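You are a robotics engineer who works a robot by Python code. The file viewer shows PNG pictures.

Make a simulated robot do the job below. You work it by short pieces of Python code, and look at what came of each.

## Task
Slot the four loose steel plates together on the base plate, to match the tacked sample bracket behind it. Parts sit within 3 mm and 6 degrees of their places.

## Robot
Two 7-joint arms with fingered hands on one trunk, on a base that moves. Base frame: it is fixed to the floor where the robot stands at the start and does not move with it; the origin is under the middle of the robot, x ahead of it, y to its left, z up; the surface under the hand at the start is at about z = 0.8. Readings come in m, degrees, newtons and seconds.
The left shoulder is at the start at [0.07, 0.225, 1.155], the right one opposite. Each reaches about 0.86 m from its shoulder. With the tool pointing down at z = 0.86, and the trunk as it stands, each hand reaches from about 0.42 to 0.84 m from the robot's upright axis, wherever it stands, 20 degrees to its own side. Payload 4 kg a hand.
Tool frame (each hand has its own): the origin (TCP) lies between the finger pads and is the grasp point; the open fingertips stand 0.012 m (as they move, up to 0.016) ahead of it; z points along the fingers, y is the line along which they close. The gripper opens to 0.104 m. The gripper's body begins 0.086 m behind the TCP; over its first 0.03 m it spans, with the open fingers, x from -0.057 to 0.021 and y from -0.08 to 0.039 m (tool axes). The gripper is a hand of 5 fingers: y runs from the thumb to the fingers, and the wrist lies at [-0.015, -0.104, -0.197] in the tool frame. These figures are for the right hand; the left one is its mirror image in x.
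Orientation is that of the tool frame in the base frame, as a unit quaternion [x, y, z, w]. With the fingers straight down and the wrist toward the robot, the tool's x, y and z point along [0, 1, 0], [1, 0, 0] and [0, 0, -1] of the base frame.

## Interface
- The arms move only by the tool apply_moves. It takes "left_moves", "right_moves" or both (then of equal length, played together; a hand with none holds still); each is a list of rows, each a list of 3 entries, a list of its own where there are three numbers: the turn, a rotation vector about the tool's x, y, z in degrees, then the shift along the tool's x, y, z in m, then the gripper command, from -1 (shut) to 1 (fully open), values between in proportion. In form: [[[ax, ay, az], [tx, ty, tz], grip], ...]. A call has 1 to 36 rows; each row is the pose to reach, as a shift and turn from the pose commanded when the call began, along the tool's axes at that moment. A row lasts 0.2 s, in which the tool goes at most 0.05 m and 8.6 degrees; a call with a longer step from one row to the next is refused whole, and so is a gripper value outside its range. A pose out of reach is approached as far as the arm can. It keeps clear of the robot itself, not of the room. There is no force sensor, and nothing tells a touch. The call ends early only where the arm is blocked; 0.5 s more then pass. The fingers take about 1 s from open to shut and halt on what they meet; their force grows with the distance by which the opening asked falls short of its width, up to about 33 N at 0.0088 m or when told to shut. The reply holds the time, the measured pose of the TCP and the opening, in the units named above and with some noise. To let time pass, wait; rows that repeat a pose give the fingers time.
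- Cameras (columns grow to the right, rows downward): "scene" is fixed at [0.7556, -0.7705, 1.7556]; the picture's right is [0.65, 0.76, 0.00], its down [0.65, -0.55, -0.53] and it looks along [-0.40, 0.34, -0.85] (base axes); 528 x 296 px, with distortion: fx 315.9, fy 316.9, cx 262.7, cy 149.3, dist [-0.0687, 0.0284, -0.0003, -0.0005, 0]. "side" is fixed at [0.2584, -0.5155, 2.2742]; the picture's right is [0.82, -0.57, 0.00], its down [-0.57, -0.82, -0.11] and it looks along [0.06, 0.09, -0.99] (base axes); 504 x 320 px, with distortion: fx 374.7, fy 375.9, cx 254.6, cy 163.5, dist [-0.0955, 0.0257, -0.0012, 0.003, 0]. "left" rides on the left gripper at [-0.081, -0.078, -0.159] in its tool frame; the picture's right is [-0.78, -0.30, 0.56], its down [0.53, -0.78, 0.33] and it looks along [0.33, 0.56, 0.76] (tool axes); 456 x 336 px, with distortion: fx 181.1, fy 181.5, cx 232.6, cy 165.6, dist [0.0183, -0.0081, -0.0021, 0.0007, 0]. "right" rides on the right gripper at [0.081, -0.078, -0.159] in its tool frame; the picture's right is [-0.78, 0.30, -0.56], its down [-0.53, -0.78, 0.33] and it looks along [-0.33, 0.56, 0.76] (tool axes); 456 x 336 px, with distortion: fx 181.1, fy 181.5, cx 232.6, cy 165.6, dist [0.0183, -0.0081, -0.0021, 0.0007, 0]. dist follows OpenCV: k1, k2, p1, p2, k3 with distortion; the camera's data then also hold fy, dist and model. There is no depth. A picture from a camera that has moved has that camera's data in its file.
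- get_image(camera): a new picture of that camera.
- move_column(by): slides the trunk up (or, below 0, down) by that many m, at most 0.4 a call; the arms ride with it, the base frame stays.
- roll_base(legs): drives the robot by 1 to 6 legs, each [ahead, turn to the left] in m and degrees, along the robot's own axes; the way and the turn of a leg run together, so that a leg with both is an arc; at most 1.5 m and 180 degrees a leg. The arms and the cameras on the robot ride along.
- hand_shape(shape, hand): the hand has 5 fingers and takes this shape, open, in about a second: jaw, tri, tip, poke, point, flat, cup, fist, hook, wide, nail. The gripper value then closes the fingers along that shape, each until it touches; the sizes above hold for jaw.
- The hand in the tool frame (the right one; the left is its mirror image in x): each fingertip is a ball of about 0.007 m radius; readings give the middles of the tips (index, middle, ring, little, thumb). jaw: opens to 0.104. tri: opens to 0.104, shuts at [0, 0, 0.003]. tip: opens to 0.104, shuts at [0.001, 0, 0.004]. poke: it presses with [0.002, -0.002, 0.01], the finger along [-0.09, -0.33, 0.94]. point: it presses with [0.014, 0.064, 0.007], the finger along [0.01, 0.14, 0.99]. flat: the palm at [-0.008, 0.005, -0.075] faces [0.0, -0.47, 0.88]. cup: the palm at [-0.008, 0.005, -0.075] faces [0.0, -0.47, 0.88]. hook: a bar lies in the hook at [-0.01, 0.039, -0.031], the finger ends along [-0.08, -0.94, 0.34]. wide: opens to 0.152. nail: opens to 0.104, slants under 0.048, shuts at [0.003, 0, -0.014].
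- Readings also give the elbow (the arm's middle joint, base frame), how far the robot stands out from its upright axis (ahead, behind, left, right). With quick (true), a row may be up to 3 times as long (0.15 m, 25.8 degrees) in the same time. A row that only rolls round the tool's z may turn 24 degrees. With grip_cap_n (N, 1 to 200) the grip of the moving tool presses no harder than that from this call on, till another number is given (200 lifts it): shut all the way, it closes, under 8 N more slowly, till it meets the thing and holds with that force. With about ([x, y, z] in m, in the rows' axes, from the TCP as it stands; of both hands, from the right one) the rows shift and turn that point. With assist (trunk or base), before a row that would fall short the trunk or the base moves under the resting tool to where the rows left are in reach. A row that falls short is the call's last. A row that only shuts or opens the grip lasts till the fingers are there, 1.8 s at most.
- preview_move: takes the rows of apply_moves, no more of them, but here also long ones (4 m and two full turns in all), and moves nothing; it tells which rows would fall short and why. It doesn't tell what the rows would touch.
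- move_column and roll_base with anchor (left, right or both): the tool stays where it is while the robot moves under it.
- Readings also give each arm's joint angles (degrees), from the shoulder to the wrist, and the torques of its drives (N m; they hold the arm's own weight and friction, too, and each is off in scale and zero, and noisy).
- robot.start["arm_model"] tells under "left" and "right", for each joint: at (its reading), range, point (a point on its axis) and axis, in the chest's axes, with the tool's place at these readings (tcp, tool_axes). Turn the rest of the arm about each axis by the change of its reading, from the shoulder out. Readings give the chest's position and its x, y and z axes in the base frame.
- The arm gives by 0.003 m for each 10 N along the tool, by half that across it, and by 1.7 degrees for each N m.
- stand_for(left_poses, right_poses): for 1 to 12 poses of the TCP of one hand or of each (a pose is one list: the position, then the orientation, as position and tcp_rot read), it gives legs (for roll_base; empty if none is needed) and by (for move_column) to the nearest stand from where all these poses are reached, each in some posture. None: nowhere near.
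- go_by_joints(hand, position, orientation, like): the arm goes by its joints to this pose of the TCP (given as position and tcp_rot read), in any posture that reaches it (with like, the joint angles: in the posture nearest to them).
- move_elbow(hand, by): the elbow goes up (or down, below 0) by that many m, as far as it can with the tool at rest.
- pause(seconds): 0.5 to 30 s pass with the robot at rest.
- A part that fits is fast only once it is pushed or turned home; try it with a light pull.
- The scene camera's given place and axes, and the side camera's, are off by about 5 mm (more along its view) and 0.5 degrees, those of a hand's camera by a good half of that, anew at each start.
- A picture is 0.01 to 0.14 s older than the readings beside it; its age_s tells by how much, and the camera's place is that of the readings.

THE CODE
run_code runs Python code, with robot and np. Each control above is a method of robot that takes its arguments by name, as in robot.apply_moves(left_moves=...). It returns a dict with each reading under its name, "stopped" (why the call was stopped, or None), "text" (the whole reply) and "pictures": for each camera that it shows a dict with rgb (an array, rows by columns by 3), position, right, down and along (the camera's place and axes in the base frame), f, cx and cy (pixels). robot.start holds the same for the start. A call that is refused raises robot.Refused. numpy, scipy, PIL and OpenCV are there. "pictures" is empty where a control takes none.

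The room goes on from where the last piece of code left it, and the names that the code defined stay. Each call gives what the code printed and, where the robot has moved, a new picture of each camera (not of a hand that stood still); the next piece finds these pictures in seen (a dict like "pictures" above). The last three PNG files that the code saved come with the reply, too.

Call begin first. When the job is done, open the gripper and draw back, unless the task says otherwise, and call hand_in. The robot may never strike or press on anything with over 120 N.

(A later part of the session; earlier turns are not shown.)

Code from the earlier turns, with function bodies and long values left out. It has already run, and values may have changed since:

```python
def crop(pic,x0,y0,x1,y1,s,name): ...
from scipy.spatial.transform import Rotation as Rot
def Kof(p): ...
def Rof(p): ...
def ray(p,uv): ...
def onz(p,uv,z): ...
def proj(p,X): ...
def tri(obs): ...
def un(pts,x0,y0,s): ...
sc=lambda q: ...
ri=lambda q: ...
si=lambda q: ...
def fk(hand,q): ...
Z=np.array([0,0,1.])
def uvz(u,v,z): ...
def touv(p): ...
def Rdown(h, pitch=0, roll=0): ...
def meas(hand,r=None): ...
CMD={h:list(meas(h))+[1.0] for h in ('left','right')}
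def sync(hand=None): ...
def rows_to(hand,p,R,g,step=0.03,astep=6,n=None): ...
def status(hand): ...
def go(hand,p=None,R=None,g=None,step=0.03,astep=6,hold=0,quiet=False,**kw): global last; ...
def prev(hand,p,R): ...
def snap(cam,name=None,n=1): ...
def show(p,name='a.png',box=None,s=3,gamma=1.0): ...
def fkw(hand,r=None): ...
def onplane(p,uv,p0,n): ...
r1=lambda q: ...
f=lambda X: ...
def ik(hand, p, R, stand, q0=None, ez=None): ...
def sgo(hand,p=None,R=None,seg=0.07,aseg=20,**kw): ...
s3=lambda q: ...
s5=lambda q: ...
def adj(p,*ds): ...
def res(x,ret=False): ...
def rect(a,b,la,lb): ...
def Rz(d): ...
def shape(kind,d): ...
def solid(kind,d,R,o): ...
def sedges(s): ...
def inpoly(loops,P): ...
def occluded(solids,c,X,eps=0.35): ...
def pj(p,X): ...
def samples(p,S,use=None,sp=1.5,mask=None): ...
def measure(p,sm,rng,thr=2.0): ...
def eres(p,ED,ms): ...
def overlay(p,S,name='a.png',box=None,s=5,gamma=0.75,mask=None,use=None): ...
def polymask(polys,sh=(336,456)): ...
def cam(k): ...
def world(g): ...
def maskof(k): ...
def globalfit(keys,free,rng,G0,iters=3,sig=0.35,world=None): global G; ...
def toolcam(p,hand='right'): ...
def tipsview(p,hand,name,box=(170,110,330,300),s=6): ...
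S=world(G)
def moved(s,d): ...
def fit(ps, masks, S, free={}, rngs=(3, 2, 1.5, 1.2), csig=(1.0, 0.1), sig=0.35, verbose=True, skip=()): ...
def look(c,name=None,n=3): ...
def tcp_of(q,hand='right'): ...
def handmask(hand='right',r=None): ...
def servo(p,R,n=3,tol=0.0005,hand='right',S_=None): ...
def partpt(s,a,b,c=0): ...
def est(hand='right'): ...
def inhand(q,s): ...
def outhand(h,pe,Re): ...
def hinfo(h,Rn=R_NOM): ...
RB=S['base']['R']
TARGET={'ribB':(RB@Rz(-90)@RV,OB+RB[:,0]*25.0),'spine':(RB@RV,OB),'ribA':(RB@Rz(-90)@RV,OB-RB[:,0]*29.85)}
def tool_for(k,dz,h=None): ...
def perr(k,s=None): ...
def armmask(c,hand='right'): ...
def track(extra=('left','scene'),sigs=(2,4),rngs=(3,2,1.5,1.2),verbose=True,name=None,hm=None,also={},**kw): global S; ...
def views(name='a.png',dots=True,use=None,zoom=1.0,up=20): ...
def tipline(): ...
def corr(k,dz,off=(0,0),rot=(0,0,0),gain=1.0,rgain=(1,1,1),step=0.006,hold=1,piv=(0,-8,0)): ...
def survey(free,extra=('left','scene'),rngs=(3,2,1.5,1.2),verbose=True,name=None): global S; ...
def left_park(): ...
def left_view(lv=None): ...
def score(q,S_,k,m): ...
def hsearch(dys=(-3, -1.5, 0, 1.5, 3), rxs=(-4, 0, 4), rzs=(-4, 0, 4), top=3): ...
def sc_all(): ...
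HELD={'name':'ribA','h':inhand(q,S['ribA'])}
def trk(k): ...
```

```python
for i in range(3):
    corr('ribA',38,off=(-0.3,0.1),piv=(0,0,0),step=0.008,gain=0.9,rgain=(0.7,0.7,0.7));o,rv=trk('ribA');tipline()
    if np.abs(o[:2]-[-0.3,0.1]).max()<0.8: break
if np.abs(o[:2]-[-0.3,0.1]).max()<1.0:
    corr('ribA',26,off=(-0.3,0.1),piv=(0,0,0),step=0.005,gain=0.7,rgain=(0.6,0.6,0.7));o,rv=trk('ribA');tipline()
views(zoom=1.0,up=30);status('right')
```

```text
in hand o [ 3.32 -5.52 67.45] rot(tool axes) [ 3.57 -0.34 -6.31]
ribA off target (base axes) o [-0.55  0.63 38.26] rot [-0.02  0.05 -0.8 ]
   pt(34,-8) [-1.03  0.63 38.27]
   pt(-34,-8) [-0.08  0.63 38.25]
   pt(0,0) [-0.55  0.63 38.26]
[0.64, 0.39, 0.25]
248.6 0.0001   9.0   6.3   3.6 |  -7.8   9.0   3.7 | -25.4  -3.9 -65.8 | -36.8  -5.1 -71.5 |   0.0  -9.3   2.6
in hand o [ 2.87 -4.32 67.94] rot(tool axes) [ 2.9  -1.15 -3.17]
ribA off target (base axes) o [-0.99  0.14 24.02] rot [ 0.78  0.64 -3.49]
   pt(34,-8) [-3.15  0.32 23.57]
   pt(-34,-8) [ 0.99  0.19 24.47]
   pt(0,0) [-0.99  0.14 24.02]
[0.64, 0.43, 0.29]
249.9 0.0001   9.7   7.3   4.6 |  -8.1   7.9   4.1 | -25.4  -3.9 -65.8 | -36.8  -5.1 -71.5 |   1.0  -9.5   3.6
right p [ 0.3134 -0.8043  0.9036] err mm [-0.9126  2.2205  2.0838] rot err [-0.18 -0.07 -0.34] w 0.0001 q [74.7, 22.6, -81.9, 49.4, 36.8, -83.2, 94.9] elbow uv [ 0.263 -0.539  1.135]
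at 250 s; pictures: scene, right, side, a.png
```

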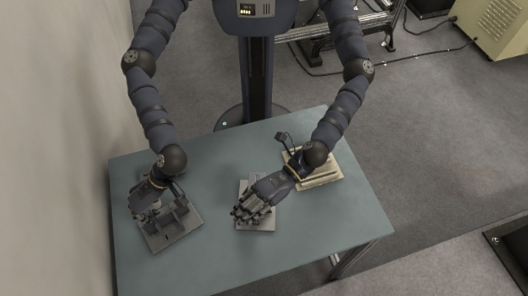

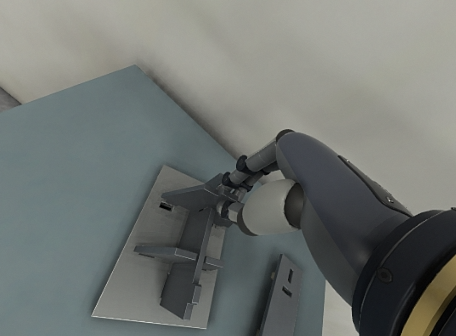

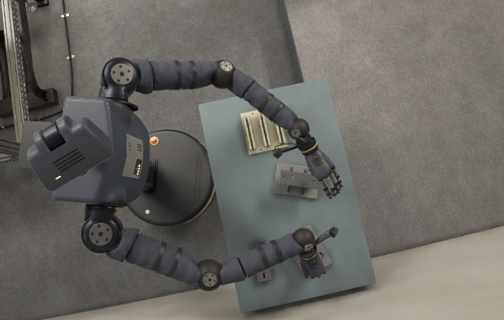

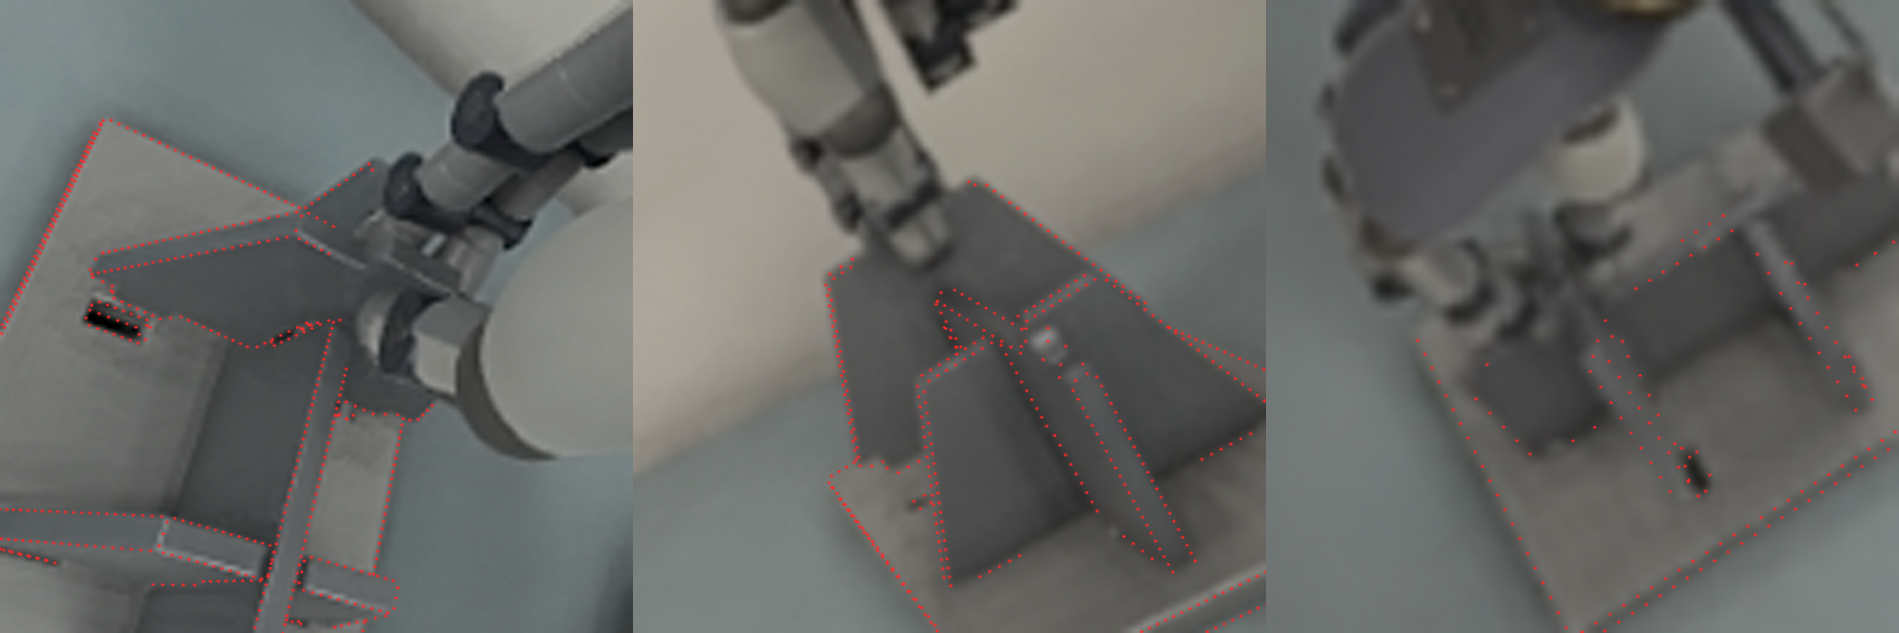

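```python
for dz in (17,13):
    corr('ribA',dz,off=(-0.2,0.1),piv=(0,0,0),step=0.005,gain=0.7,rgain=(0.6,0.6,0.8));o,rv=trk('ribA');tipline()
views(zoom=1.0,up=30);status('right')
```

```text
in hand o [ 2.   -4.75 68.14] rot(tool axes) [ 3.35 -1.94 -3.3 ]
ribA off target (base axes) o [-0.48  0.16 17.16] rot [ 1.39 -0.38 -0.56]
   pt(34,-8) [-0.75  0.37 16.34]
   pt(-34,-8) [-0.09  0.35 17.99]
   pt(0,0) [-0.48  0.16 17.16]
[0.67, 0.35, 0.17]
250.5 0.0001   9.7   7.3   4.6 |  -8.1   7.9   4.1 | -25.4  -3.9 -65.8 | -36.8  -5.1 -71.5 |   1.0  -9.5   3.6
in hand o [ 1.49 -3.6  68.05] rot(tool axes) [ 2.34 -2.46 -3.02]
ribA off target (base axes) o [-0.84 -0.02 14.  ] rot [ 0.87  0.83 -0.3 ]
   pt(34,-8) [-1.13  0.11 13.49]
   pt(-34,-8) [-0.77  0.1  14.52]
   pt(0,0) [-0.84 -0.02 14.  ]
[0.65, 0.34, 0.16]
251.3 0.0001   9.7   7.3   4.6 |  -8.1   7.9   4.1 | -25.4  -3.9 -65.8 | -36.8  -5.1 -71.5 |   1.0  -9.5   3.6
right p [ 0.3123 -0.8047  0.8931] err mm [-0.6581  1.3683  2.8708] rot err [ 0.12 -0.07 -0.21] w 0.0001 q [73.3, 24.7, -81.6, 52.4, 36.4, -80.1, 94.2] elbow uv [ 0.258 -0.551  1.132]
at 251 s; pictures: scene, right, side, a.png
```

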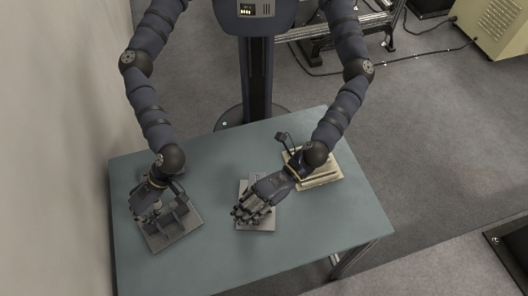

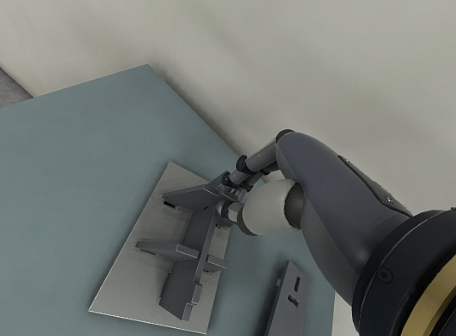

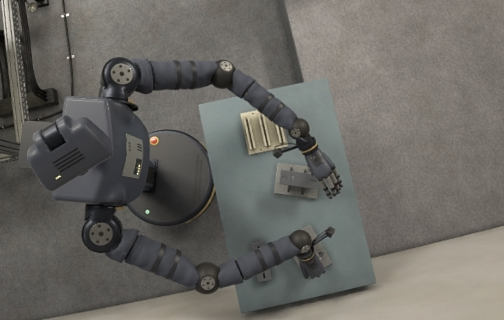

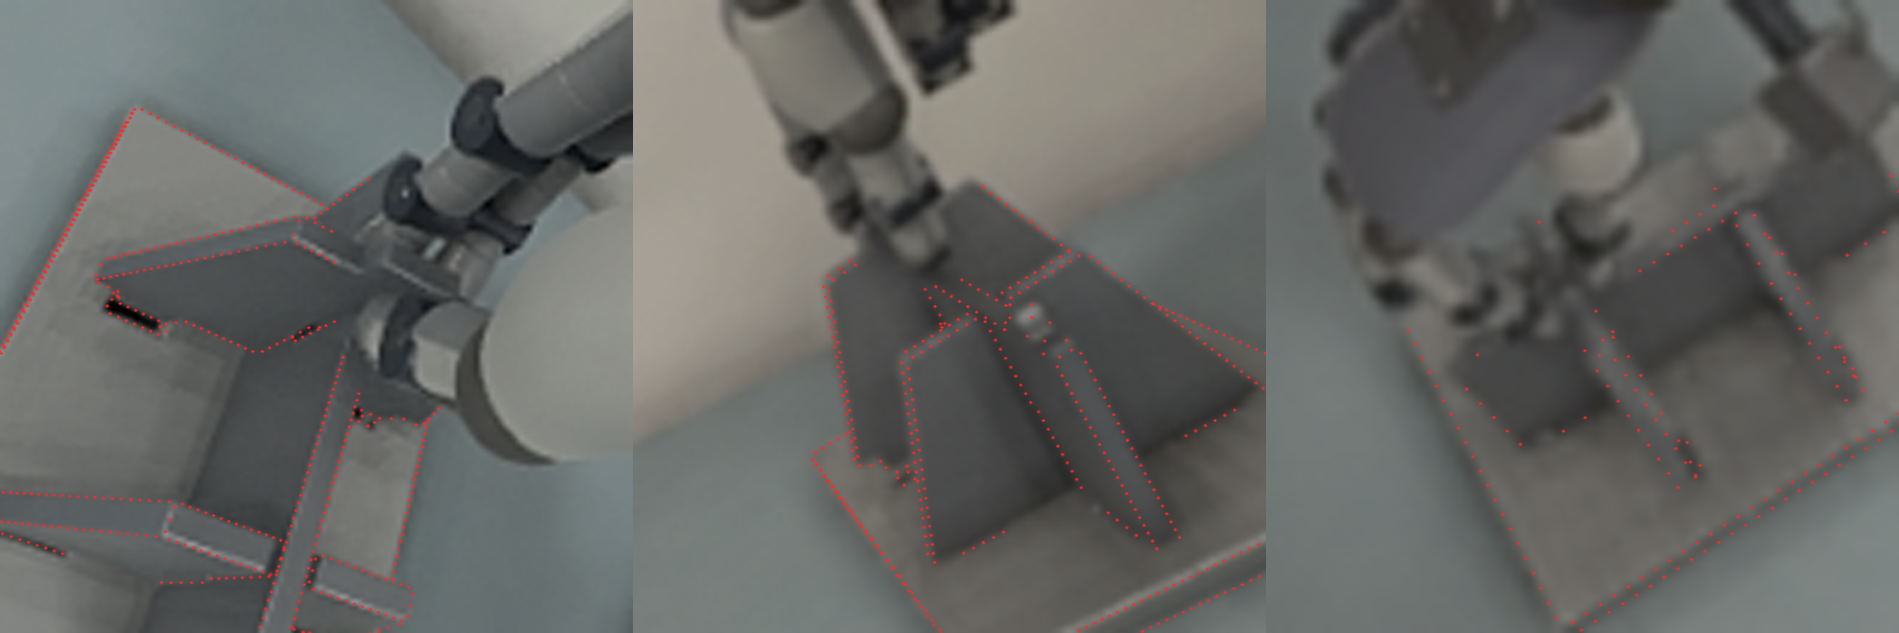

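```python
corr('ribA',11.3,off=(-0.2,0.1),piv=(0,0,0),step=0.005,gain=0.6,rgain=(0.4,0.4,0.7));o,rv=trk('ribA');tipline();status('right')
go('right',hold=1,grip_cap_n=3,quiet=True);o,rv=trk('ribA');tipline()
views(zoom=1.0,up=30)
```

```text
in hand o [ 1.58 -3.33 67.73] rot(tool axes) [ 2.3  -2.48 -2.92]
ribA off target (base axes) o [-0.72 -0.14 14.09] rot [ 0.78  0.87 -0.08]
   pt(34,-8) [-0.89 -0.03 13.63]
   pt(-34,-8) [-0.8  -0.03 14.55]
   pt(0,0) [-0.72 -0.14 14.09]
[0.67, 0.34, 0.17]
251.9 0.0001   9.7   7.3   4.6 |  -8.1   7.9   4.1 | -25.4  -3.9 -65.8 | -36.8  -5.1 -71.5 |   0.4  -8.3   2.8
right p [ 0.3122 -0.8043  0.8929] err mm [-0.2902  1.7442  5.4109] rot err [-0.31  0.1   0.05] w 0.0001 q [73.2, 24.9, -81.6, 52.7, 36.3, -79.8, 94.0] elbow uv [ 0.257 -0.554  1.134]
in hand o [ 0.76 -3.48 67.72] rot(tool axes) [ 2.45 -2.74 -3.46]
ribA off target (base axes) o [-0.52 -0.04 14.09] rot [1.   0.71 0.58]
   pt(34,-8) [-0.28  0.1  13.5 ]
   pt(-34,-8) [-0.96  0.09 14.69]
   pt(0,0) [-0.52 -0.04 14.09]
[0.64, 0.36, 0.19]
252.7 0.0001   9.2   6.6   4.7 |  -7.6   9.4   4.2 | -24.8  -4.9 -64.5 | -37.0  -6.3 -69.2 |   0.1  -8.1   1.9
at 253 s; pictures: scene, side, a.png
```

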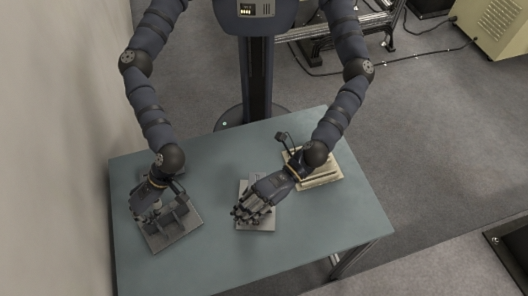

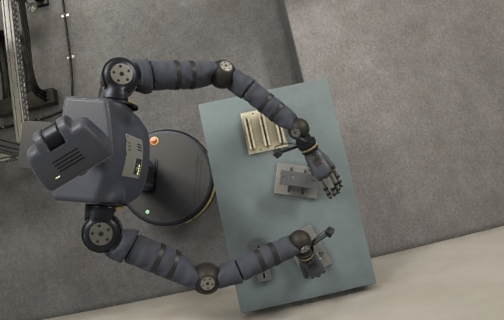

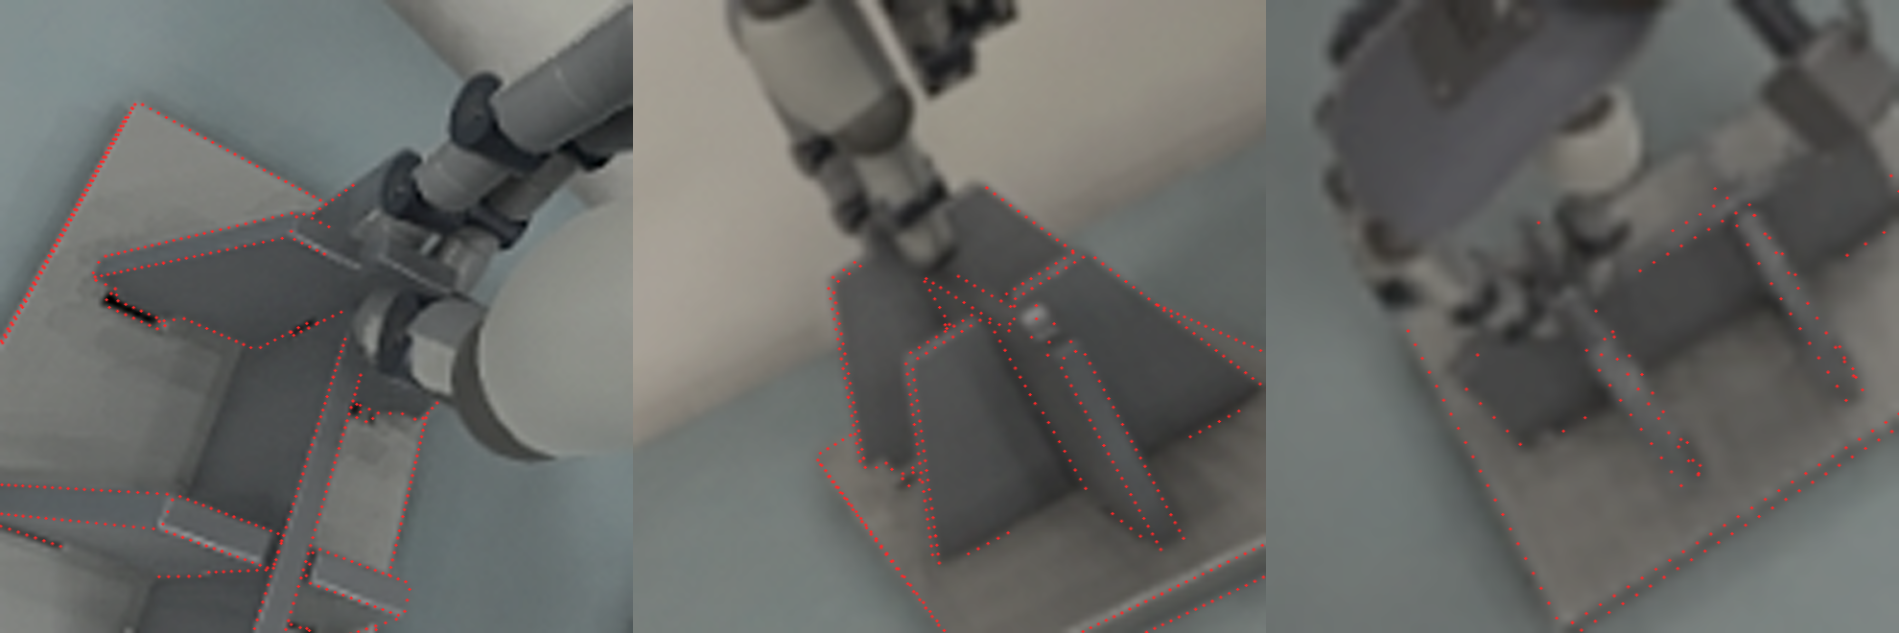

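```python
go('right',CMD['right'][0]+[0,0,0.0035],hold=0,quiet=True);o,rv=trk('ribA');tipline();status('right')
def dzsearch(k,dzs=(0,2,4,6,8,10,12,14)):
    # test heights of part k along its slot in the right picture
    global S
    q=look('right');m=handmask();(q,),_=fit([q],[m],S,rngs=(3,1.5),verbose=False,skip=(k,),csig=(1.2,0.15));c=[]
    for dz in dzs:
        S_=dict(S);S_[k]=dict(S[k],R=TARGET[k][0],o=TARGET[k][1]+Z*(dz-0.7))
        (q2,),S2=fit([q],[m],S_,{k:(0.6,0.6,1,1,1,3)},rngs=(2,1.5),csig=(0.01,0.001),verbose=False);c.append((score(q2,S2,k,m),dz,S2[k]))
    print([(dz,round(s,2)) for s,dz,_ in c]);S[k]=max(c,key=lambda a:a[0])[2];HELD['h']=inhand(q,S[k])
if abs(rv[2])<1.2:
    go('right',hold=2,grip_cap_n=1,quiet=True);tipline();dzsearch('ribA');track(verbose=False);perr('ribA');print(sc_all())
views(zoom=1.0,up=30)
```

```text
in hand o [ 1.44 -2.74 68.3 ] rot(tool axes) [ 1.28 -2.19 -4.55]
ribA off target (base axes) o [-1.5   0.35 13.92] rot [0.61 1.8  1.63]
   pt(34,-8) [-0.79  0.45 13.55]
   pt(-34,-8) [-2.72  0.42 14.3 ]
   pt(0,0) [-1.5   0.35 13.92]
[0.64, 0.32, 0.25]
253.4 0.0001   9.2   6.6   4.7 |  -7.6   9.4   4.2 | -25.5  -5.6 -62.3 | -37.4  -7.0 -67.0 |  -0.2  -9.5   4.4
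right p [ 0.3119 -0.8046  0.8933] err mm [-0.5902  1.4442  2.3109] rot err [-0.19  0.2   0.16] w 0.0001 q [73.2, 25.1, -81.5, 53.1, 36.3, -80.0, 93.9] elbow uv [ 0.256 -0.555  1.132]
at 253 s; pictures: scene, side, a.png
```

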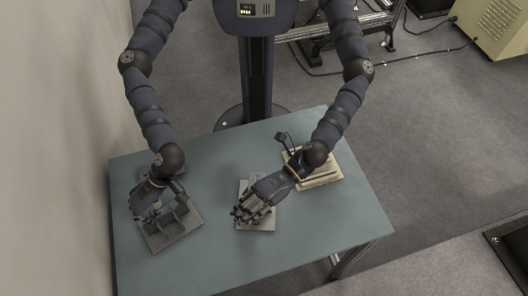

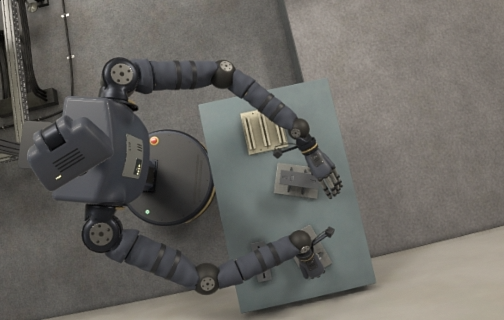

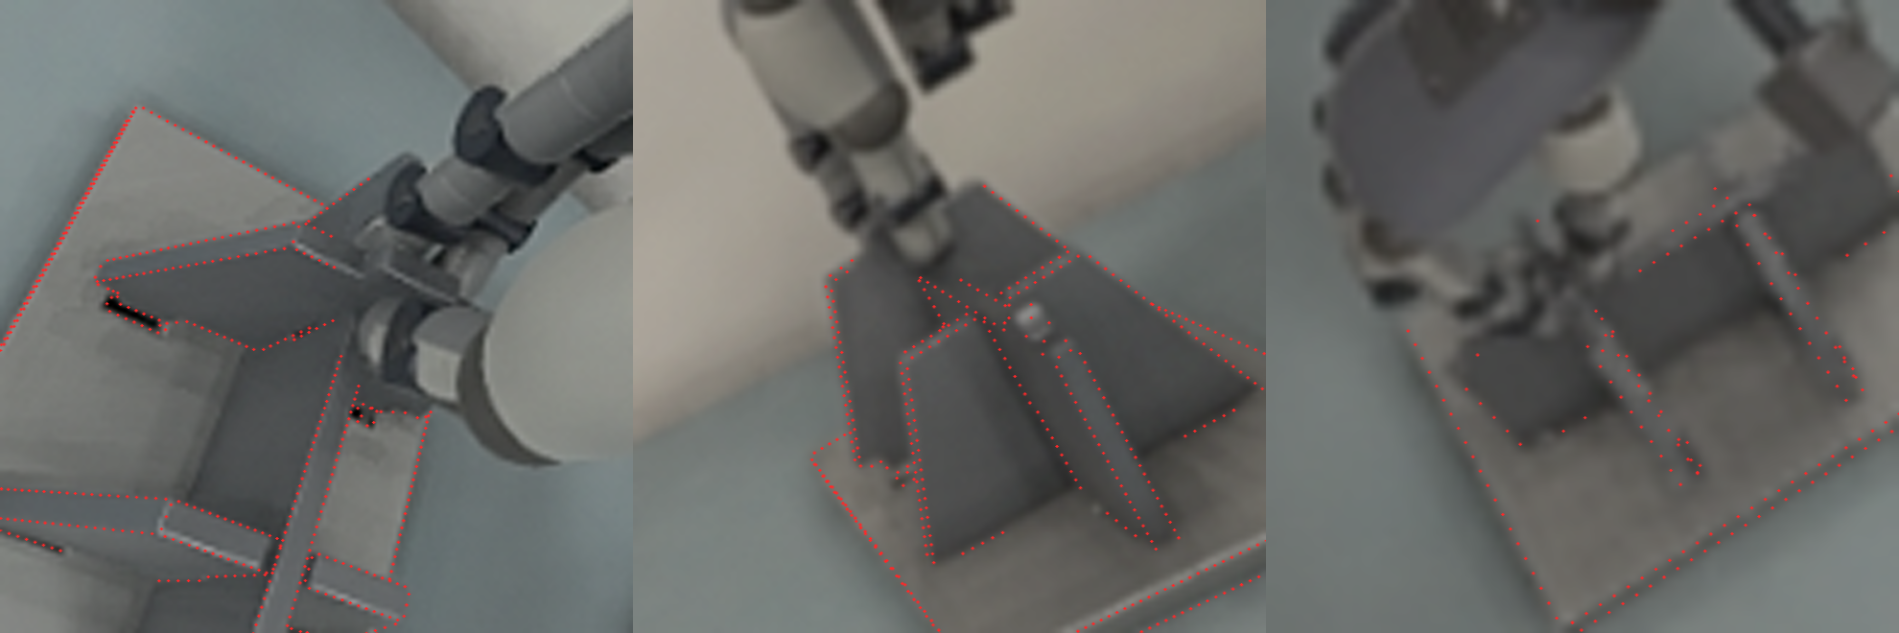

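```python
def yawfix(k,gain=0.9,dtop=None,dzc=0.0):
    s=S[k];Rt,ot=TARGET[k];rv=RB.T@Rot.from_matrix(s['R']@Rt.T).as_rotvec(degrees=True)
    c=(s['o']+s['R']@np.array([0,62,0]))*1e-3;ct=(ot+RB@np.array([-0.2,0.1,0]))*1e-3
    d=(ct-c)*np.array([0.7,0.7,0]);dR=Rz(-gain*rv[2])
    go('right',c+d+dR@(CMD['right'][0]-c)+Z*dzc*1e-3,dR@CMD['right'][1],hold=1,quiet=True)
for i in range(3):
    yawfix('ribA');o,rv=trk('ribA');tipline()
    if abs(rv[2])<0.8: break
if abs(rv[2])<1.0:
    go('right',hold=2,grip_cap_n=1,quiet=True);tipline();dzsearch('ribA');track(verbose=False);perr('ribA');print(sc_all())
views(zoom=1.0,up=30)
```

```text
in hand o [ 1.81 -3.25 68.26] rot(tool axes) [ 1.63 -1.62 -5.63]
ribA off target (base axes) o [-1.33  0.25 14.07] rot [0.17 1.5  1.32]
   pt(34,-8) [-0.76  0.28 13.96]
   pt(-34,-8) [-2.32  0.26 14.19]
   pt(0,0) [-1.33  0.25 14.07]
[0.65, 0.31, 0.26]
253.9 0.0001   9.2   6.6   4.7 |  -7.6   9.4   4.2 | -24.8  -6.0 -60.9 | -37.4  -7.0 -67.0 |  -0.2  -9.5   4.4
in hand o [ 1.34 -3.89 68.17] rot(tool axes) [ 2.   -1.89 -6.51]
ribA off target (base axes) o [-1.49  0.23 14.41] rot [0.23 1.51 0.88]
   pt(34,-8) [-1.18  0.26 14.27]
   pt(-34,-8) [-2.22  0.25 14.55]
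   pt(0,0) [-1.49  0.23 14.41]
[0.65, 0.32, 0.24]
254.5 0.0001   9.2   7.5   4.5 |  -7.6   9.4   4.2 | -24.8  -6.0 -60.9 | -37.4  -7.0 -67.0 |  -0.2  -9.5   4.4
in hand o [ 2.05 -4.03 67.93] rot(tool axes) [ 2.08 -1.28 -6.42]
ribA off target (base axes) o [-1.29  0.07 14.59] rot [-0.34  1.28  0.2 ]
   pt(34,-8) [-1.35  0.02 14.79]
   pt(-34,-8) [-1.59  0.02 14.39]
   pt(0,0) [-1.29  0.07 14.59]
[0.64, 0.35, 0.23]
255.0 0.0001   9.2   7.5   4.5 |  -7.6   9.4   4.2 | -24.8  -6.0 -60.9 | -37.4  -7.0 -67.0 |  -0.2  -9.5   4.4
256.4 0.0001   9.0   6.0   3.8 |  -8.0   8.5   4.7 | -24.7  -6.5 -58.2 | -37.2  -7.1 -63.9 |   0.2 -10.1   4.6
[(0, 0.17), (2, 0.43), (4, 0.44), (6, 0.42), (8, 0.46), (10, 0.49), (12, 0.53), (14, 0.57)]
in hand o [ 2.08 -3.9  69.12] rot(tool axes) [ 1.53 -1.53 -8.13]
ribA off target (base axes) o [-1.75 -0.21 13.56] rot [-0.14  1.84  1.93]
   pt(34,-8) [-0.86 -0.21 13.63]
   pt(-34,-8) [-3.16 -0.25 13.5 ]
   pt(0,0) [-1.75 -0.21 13.56]
[0.62, 0.33, 0.25]
at 256 s; pictures: scene, right, side, a.png
```

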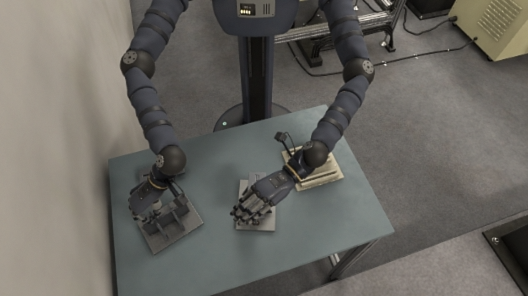

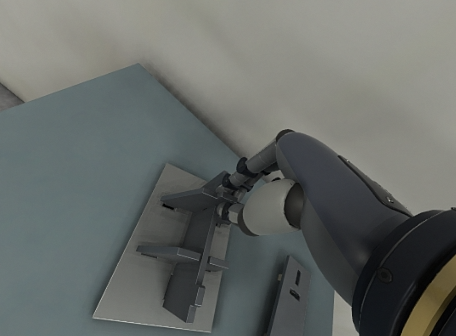

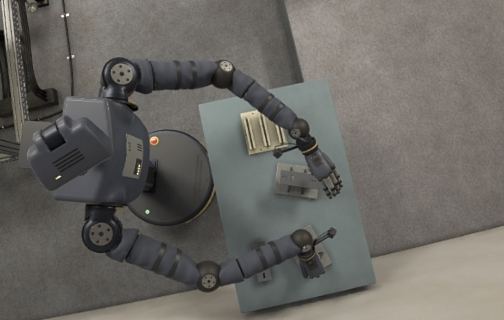

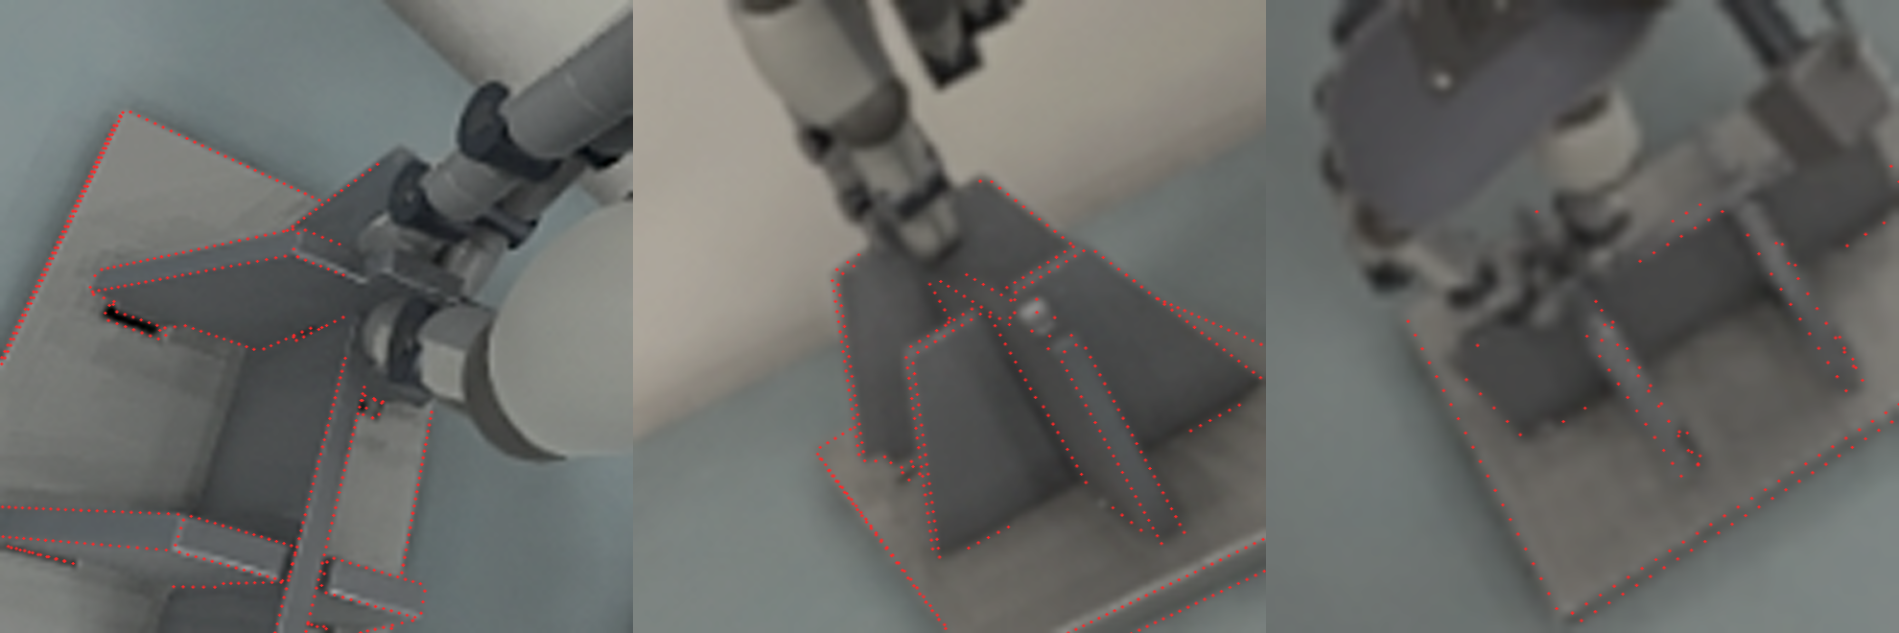

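```python
def rotfix(k,gain=0.9,dzc=0.0,g=None):
    s=S[k];Rt,ot=TARGET[k];rv=Rot.from_matrix(s['R']@Rt.T).as_rotvec(degrees=True)
    c=(s['o']+s['R']@np.array([0,62,0]))*1e-3;ct=(ot+RB@np.array([-0.2,0.1,0]))*1e-3
    d=(ct-c)*np.array([0.7,0.7,0]);dR=Rot.from_rotvec(-gain*rv,degrees=True).as_matrix()
    go('right',c+d+dR@(CMD['right'][0]-c)+Z*dzc*1e-3,dR@CMD['right'][1],hold=1,quiet=True)
for i in range(4):
    rotfix('ribA',0.8);o,rv=trk('ribA');tipline()
    if o[2]<9.5 or sc_all()[0]<0.45: break
views(zoom=1.0,up=30);status('right')
```

```text
in hand o [ 1.88 -2.18 69.09] rot(tool axes) [-0.16 -1.88 -8.88]
ribA off target (base axes) o [-1.82  0.05 13.37] rot [0.33 2.05 1.04]
   pt(34,-8) [-1.5   0.1  13.16]
   pt(-34,-8) [-2.72  0.09 13.58]
   pt(0,0) [-1.82  0.05 13.37]
[0.62, 0.34, 0.24]
257.0 0.0001   9.0   6.0   3.8 |  -8.0   8.5   4.7 | -25.1  -6.9 -56.5 | -37.2  -7.1 -63.9 |   0.2 -10.1   4.6
in hand o [ 2.37 -0.03 68.95] rot(tool axes) [-2.14 -1.56 -9.09]
ribA off target (base axes) o [-1.93 -0.01 13.3 ] rot [0.1  2.27 0.19]
   pt(34,-8) [-2.13  0.   13.25]
   pt(-34,-8) [-2.36  0.   13.37]
   pt(0,0) [-1.93 -0.01 13.3 ]
[0.61, 0.34, 0.27]
257.4 0.0001   9.0   6.0   3.8 |  -8.0   8.5   4.7 | -25.1  -6.9 -56.5 | -36.8  -7.4 -64.5 |   0.2 -10.1   4.6
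in hand o [ 2.76  1.8  68.71] rot(tool axes) [-3.98 -1.46 -8.56]
ribA off target (base axes) o [-1.78 -0.2  13.62] rot [-0.12  2.31 -0.32]
   pt(34,-8) [-2.29 -0.22 13.7 ]
   pt(-34,-8) [-1.92 -0.22 13.55]
   pt(0,0) [-1.78 -0.2  13.62]
[0.57, 0.34, 0.28]
258.0 0.0001   9.0   6.0   3.8 |  -8.0   8.5   4.7 | -25.1  -6.9 -56.5 | -36.8  -7.4 -64.5 |   0.2 -10.1   4.6
in hand o [ 3.98  3.38 68.31] rot(tool axes) [ -4.7    0.07 -11.15]
ribA off target (base axes) o [-2.05 -0.57 14.09] rot [-1.4   1.28  2.23]
   pt(34,-8) [-0.89 -0.73 14.91]
   pt(-34,-8) [-3.56 -0.81 13.27]
   pt(0,0) [-2.05 -0.57 14.09]
[0.58, 0.32, 0.26]
258.6 0.0001   9.5   5.3   5.6 |  -8.0   8.5   4.7 | -25.1  -6.9 -56.5 | -36.8  -7.4 -64.5 |  -0.4 -11.2   4.2
right p [ 0.3123 -0.8048  0.8933] err mm [1.2198 3.9917 2.6758] rot err [-0.23  0.01  0.  ] w 0.0001 q [74.0, 21.7, -77.4, 43.4, 41.5, -81.2, 90.8] elbow uv [ 0.269 -0.539  1.137]
at 259 s; pictures: scene, right, side, a.png
```

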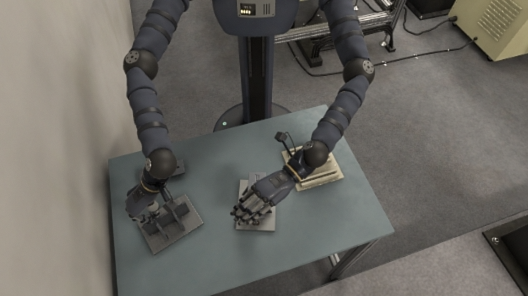

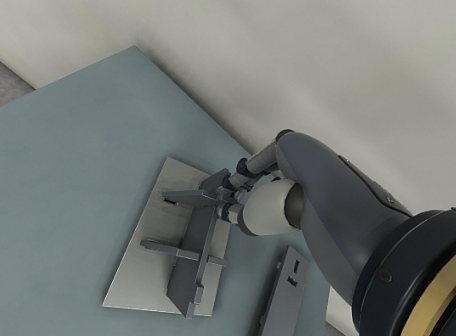

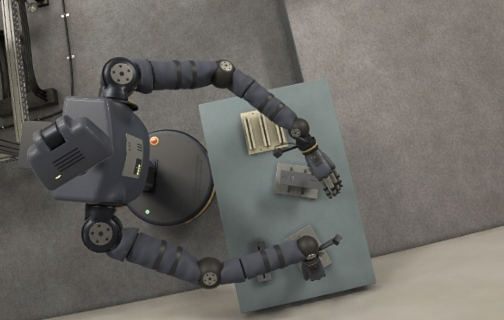

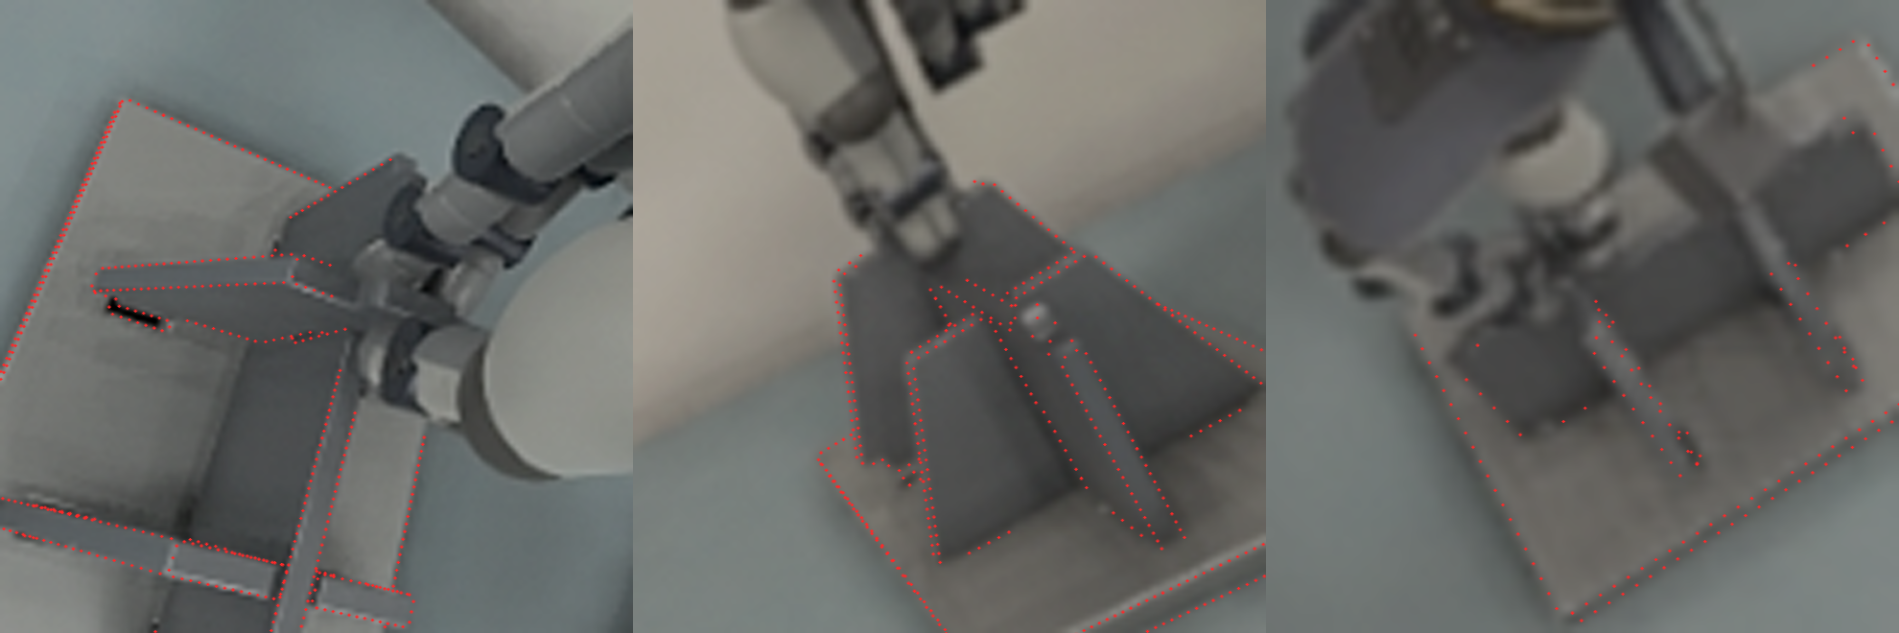

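```python
go('right',hold=1,grip_cap_n=8,quiet=True)
c=(S['ribA']['o']+S['ribA']['R']@np.array([0,62,0]))*1e-3;dR=Rot.from_rotvec(RB[:,1]*4.0,degrees=True).as_matrix()
go('right',c+dR@(CMD['right'][0]-c)+Z*0.004+RB[:,0]*0.0012,dR@CMD['right'][1],hold=1,astep=2,quiet=True)
HELD['h']=moved(HELD['h'],np.array([0,0,0,4,0,0.]))
o,rv=trk('ribA');tipline();status('right');views(zoom=1.0,up=30)
```

```text
in hand o [ 2.65 -4.2  69.18] rot(tool axes) [ 1.91 -0.94 -6.98]
ribA off target (base axes) o [ 0.69 -0.28 16.67] rot [-1.05 -1.41 -1.7 ]
   pt(34,-8) [-0.14 -0.41 17.28]
   pt(-34,-8) [ 1.9  -0.45 16.07]
   pt(0,0) [ 0.69 -0.28 16.67]
[0.64, 0.35, 0.27]
260.4 0.0001   8.3   6.0   3.5 |  -8.2   8.2   3.9 | -24.5  -5.6 -65.3 | -36.5  -5.1 -70.5 |  -0.1  -8.3   4.0
right p [ 0.3123 -0.8064  0.8971] err mm [1.0929 0.9249 2.2563] rot err [-0.16 -0.21  0.07] w 0.0001 q [74.8, 23.2, -81.3, 48.3, 40.1, -82.1, 95.4] elbow uv [ 0.264 -0.547  1.139]
at 260 s; pictures: scene, right, side, a.png
```

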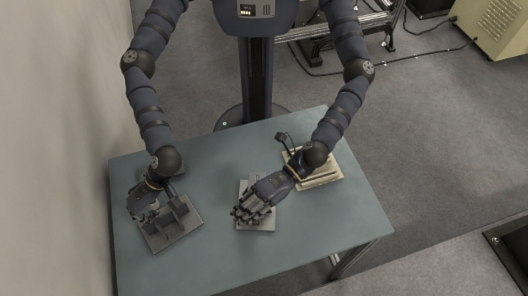

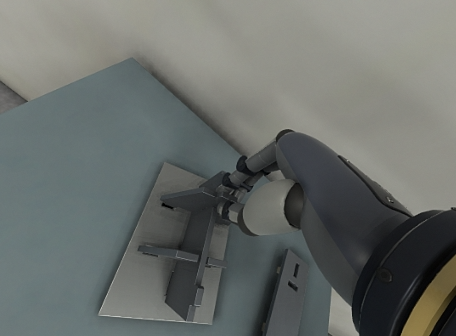

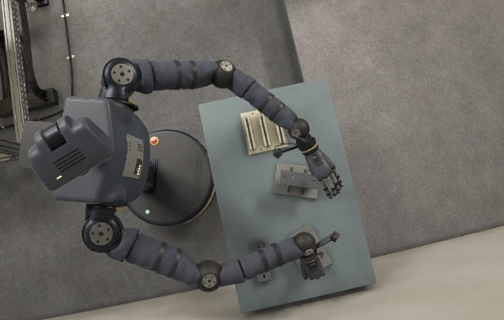

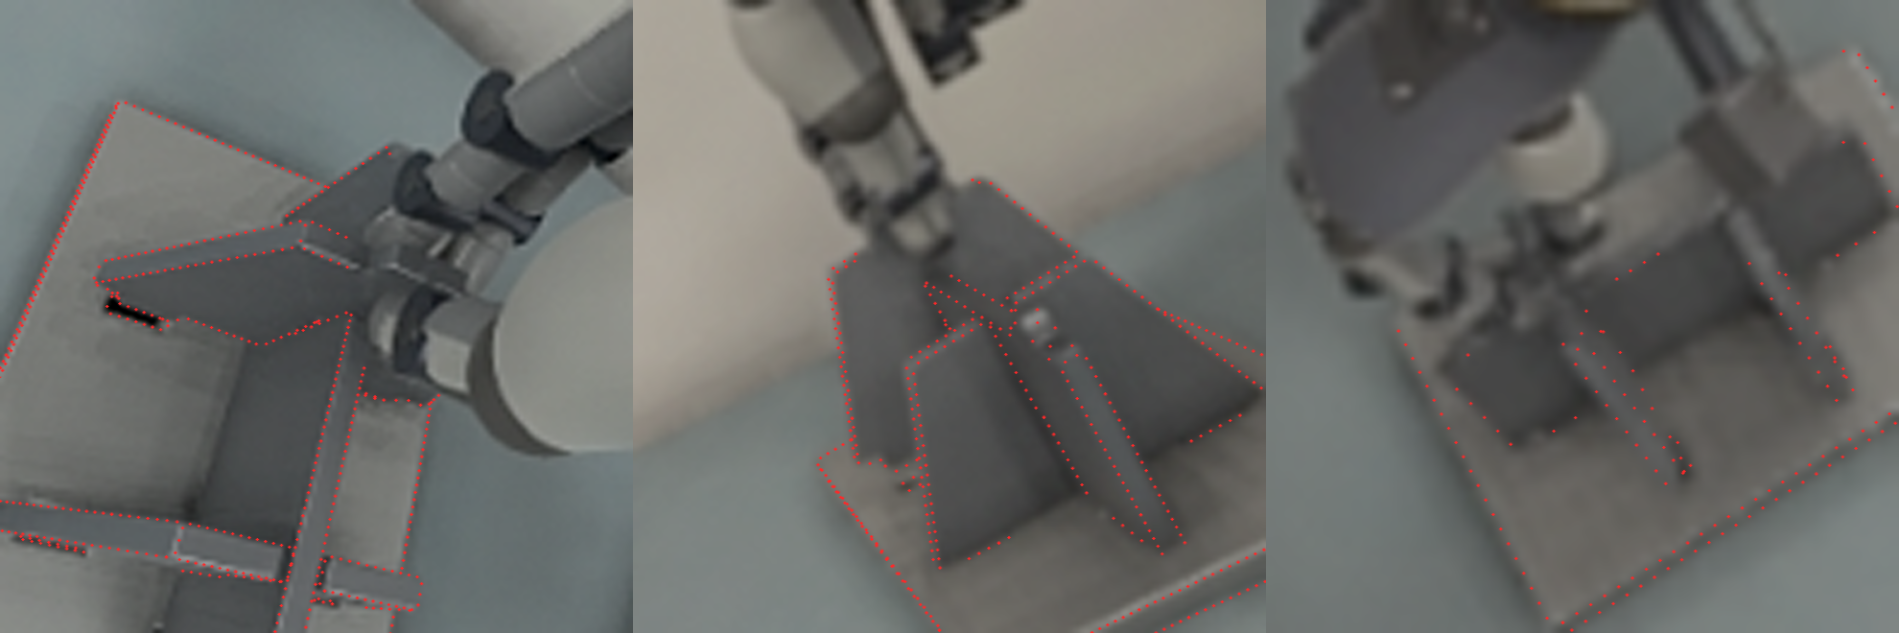

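```python
def taberr(k='ribA'):
    s=S[k];Rt,ot=TARGET[k]
    return np.array([(RB.T@(s['o']+s['R']@x-ot-Rt@x))[:2] for x in (np.array([34,-8,0.]),np.array([-34,-8,0.]))])
good=False
for i in range(5):
    rotfix('ribA',0.7,dzc=float(np.clip(13.8-o[2],-2.5,0)));o,rv=trk('ribA');tipline()
    e=taberr()-[-0.3,0]
    if np.abs(e).max()<0.75 and o[2]<15: good=True;break
print(good)
if good:
    go('right',g=-0.8,hold=1,quiet=True);tipline();dzsearch('ribA');track(verbose=False);perr('ribA');print(sc_all())
views(zoom=1.0,up=30);status('right')
```

```text
in hand o [ 2.84 -4.01 69.37] rot(tool axes) [ 1.91 -0.96 -6.27]
ribA off target (base axes) o [-0.22  0.05 14.39] rot [-0.36 -0.39 -0.96]
   pt(34,-8) [-0.74  0.01 14.6 ]
   pt(-34,-8) [ 0.4  -0.   14.18]
   pt(0,0) [-0.22  0.05 14.39]
[0.63, 0.33, 0.21]
261.0 0.0001   8.3   6.0   3.5 |  -8.2   8.2   3.9 | -24.5  -5.6 -65.3 | -36.5  -5.1 -70.5 |  -0.1  -8.3   4.0
True
262.7 0.0091  10.0  11.7   4.4 |  -8.4  13.3   4.5 | -24.5  -5.6 -65.3 | -36.5  -5.1 -70.5 |   0.1 -14.5   3.5
[(0, 0.63), (2, 0.63), (4, 0.59), (6, 0.56), (8, 0.55), (10, 0.51), (12, 0.39), (14, 0.38)]
in hand o [ 3.13 -3.32 85.83] rot(tool axes) [ 1.01 -2.13 -7.61]
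ribA off target (base axes) o [-0.73 -0.07  0.59] rot [0.7  0.56 0.35]
   pt(34,-8) [-0.6   0.03  0.17]
   pt(-34,-8) [-1.01  0.02  1.01]
   pt(0,0) [-0.73 -0.07  0.59]
[0.64, 0.28, 0.23]
right p [ 0.3113 -0.8054  0.8978] err mm [-0.5886  1.5707  5.3517] rot err [-0.43 -0.19  0.24] w 0.0091 q [74.7, 23.1, -81.9, 48.7, 39.2, -81.7, 94.8] elbow uv [ 0.263 -0.545  1.136]
at 263 s; pictures: scene, right, side, a.png
```

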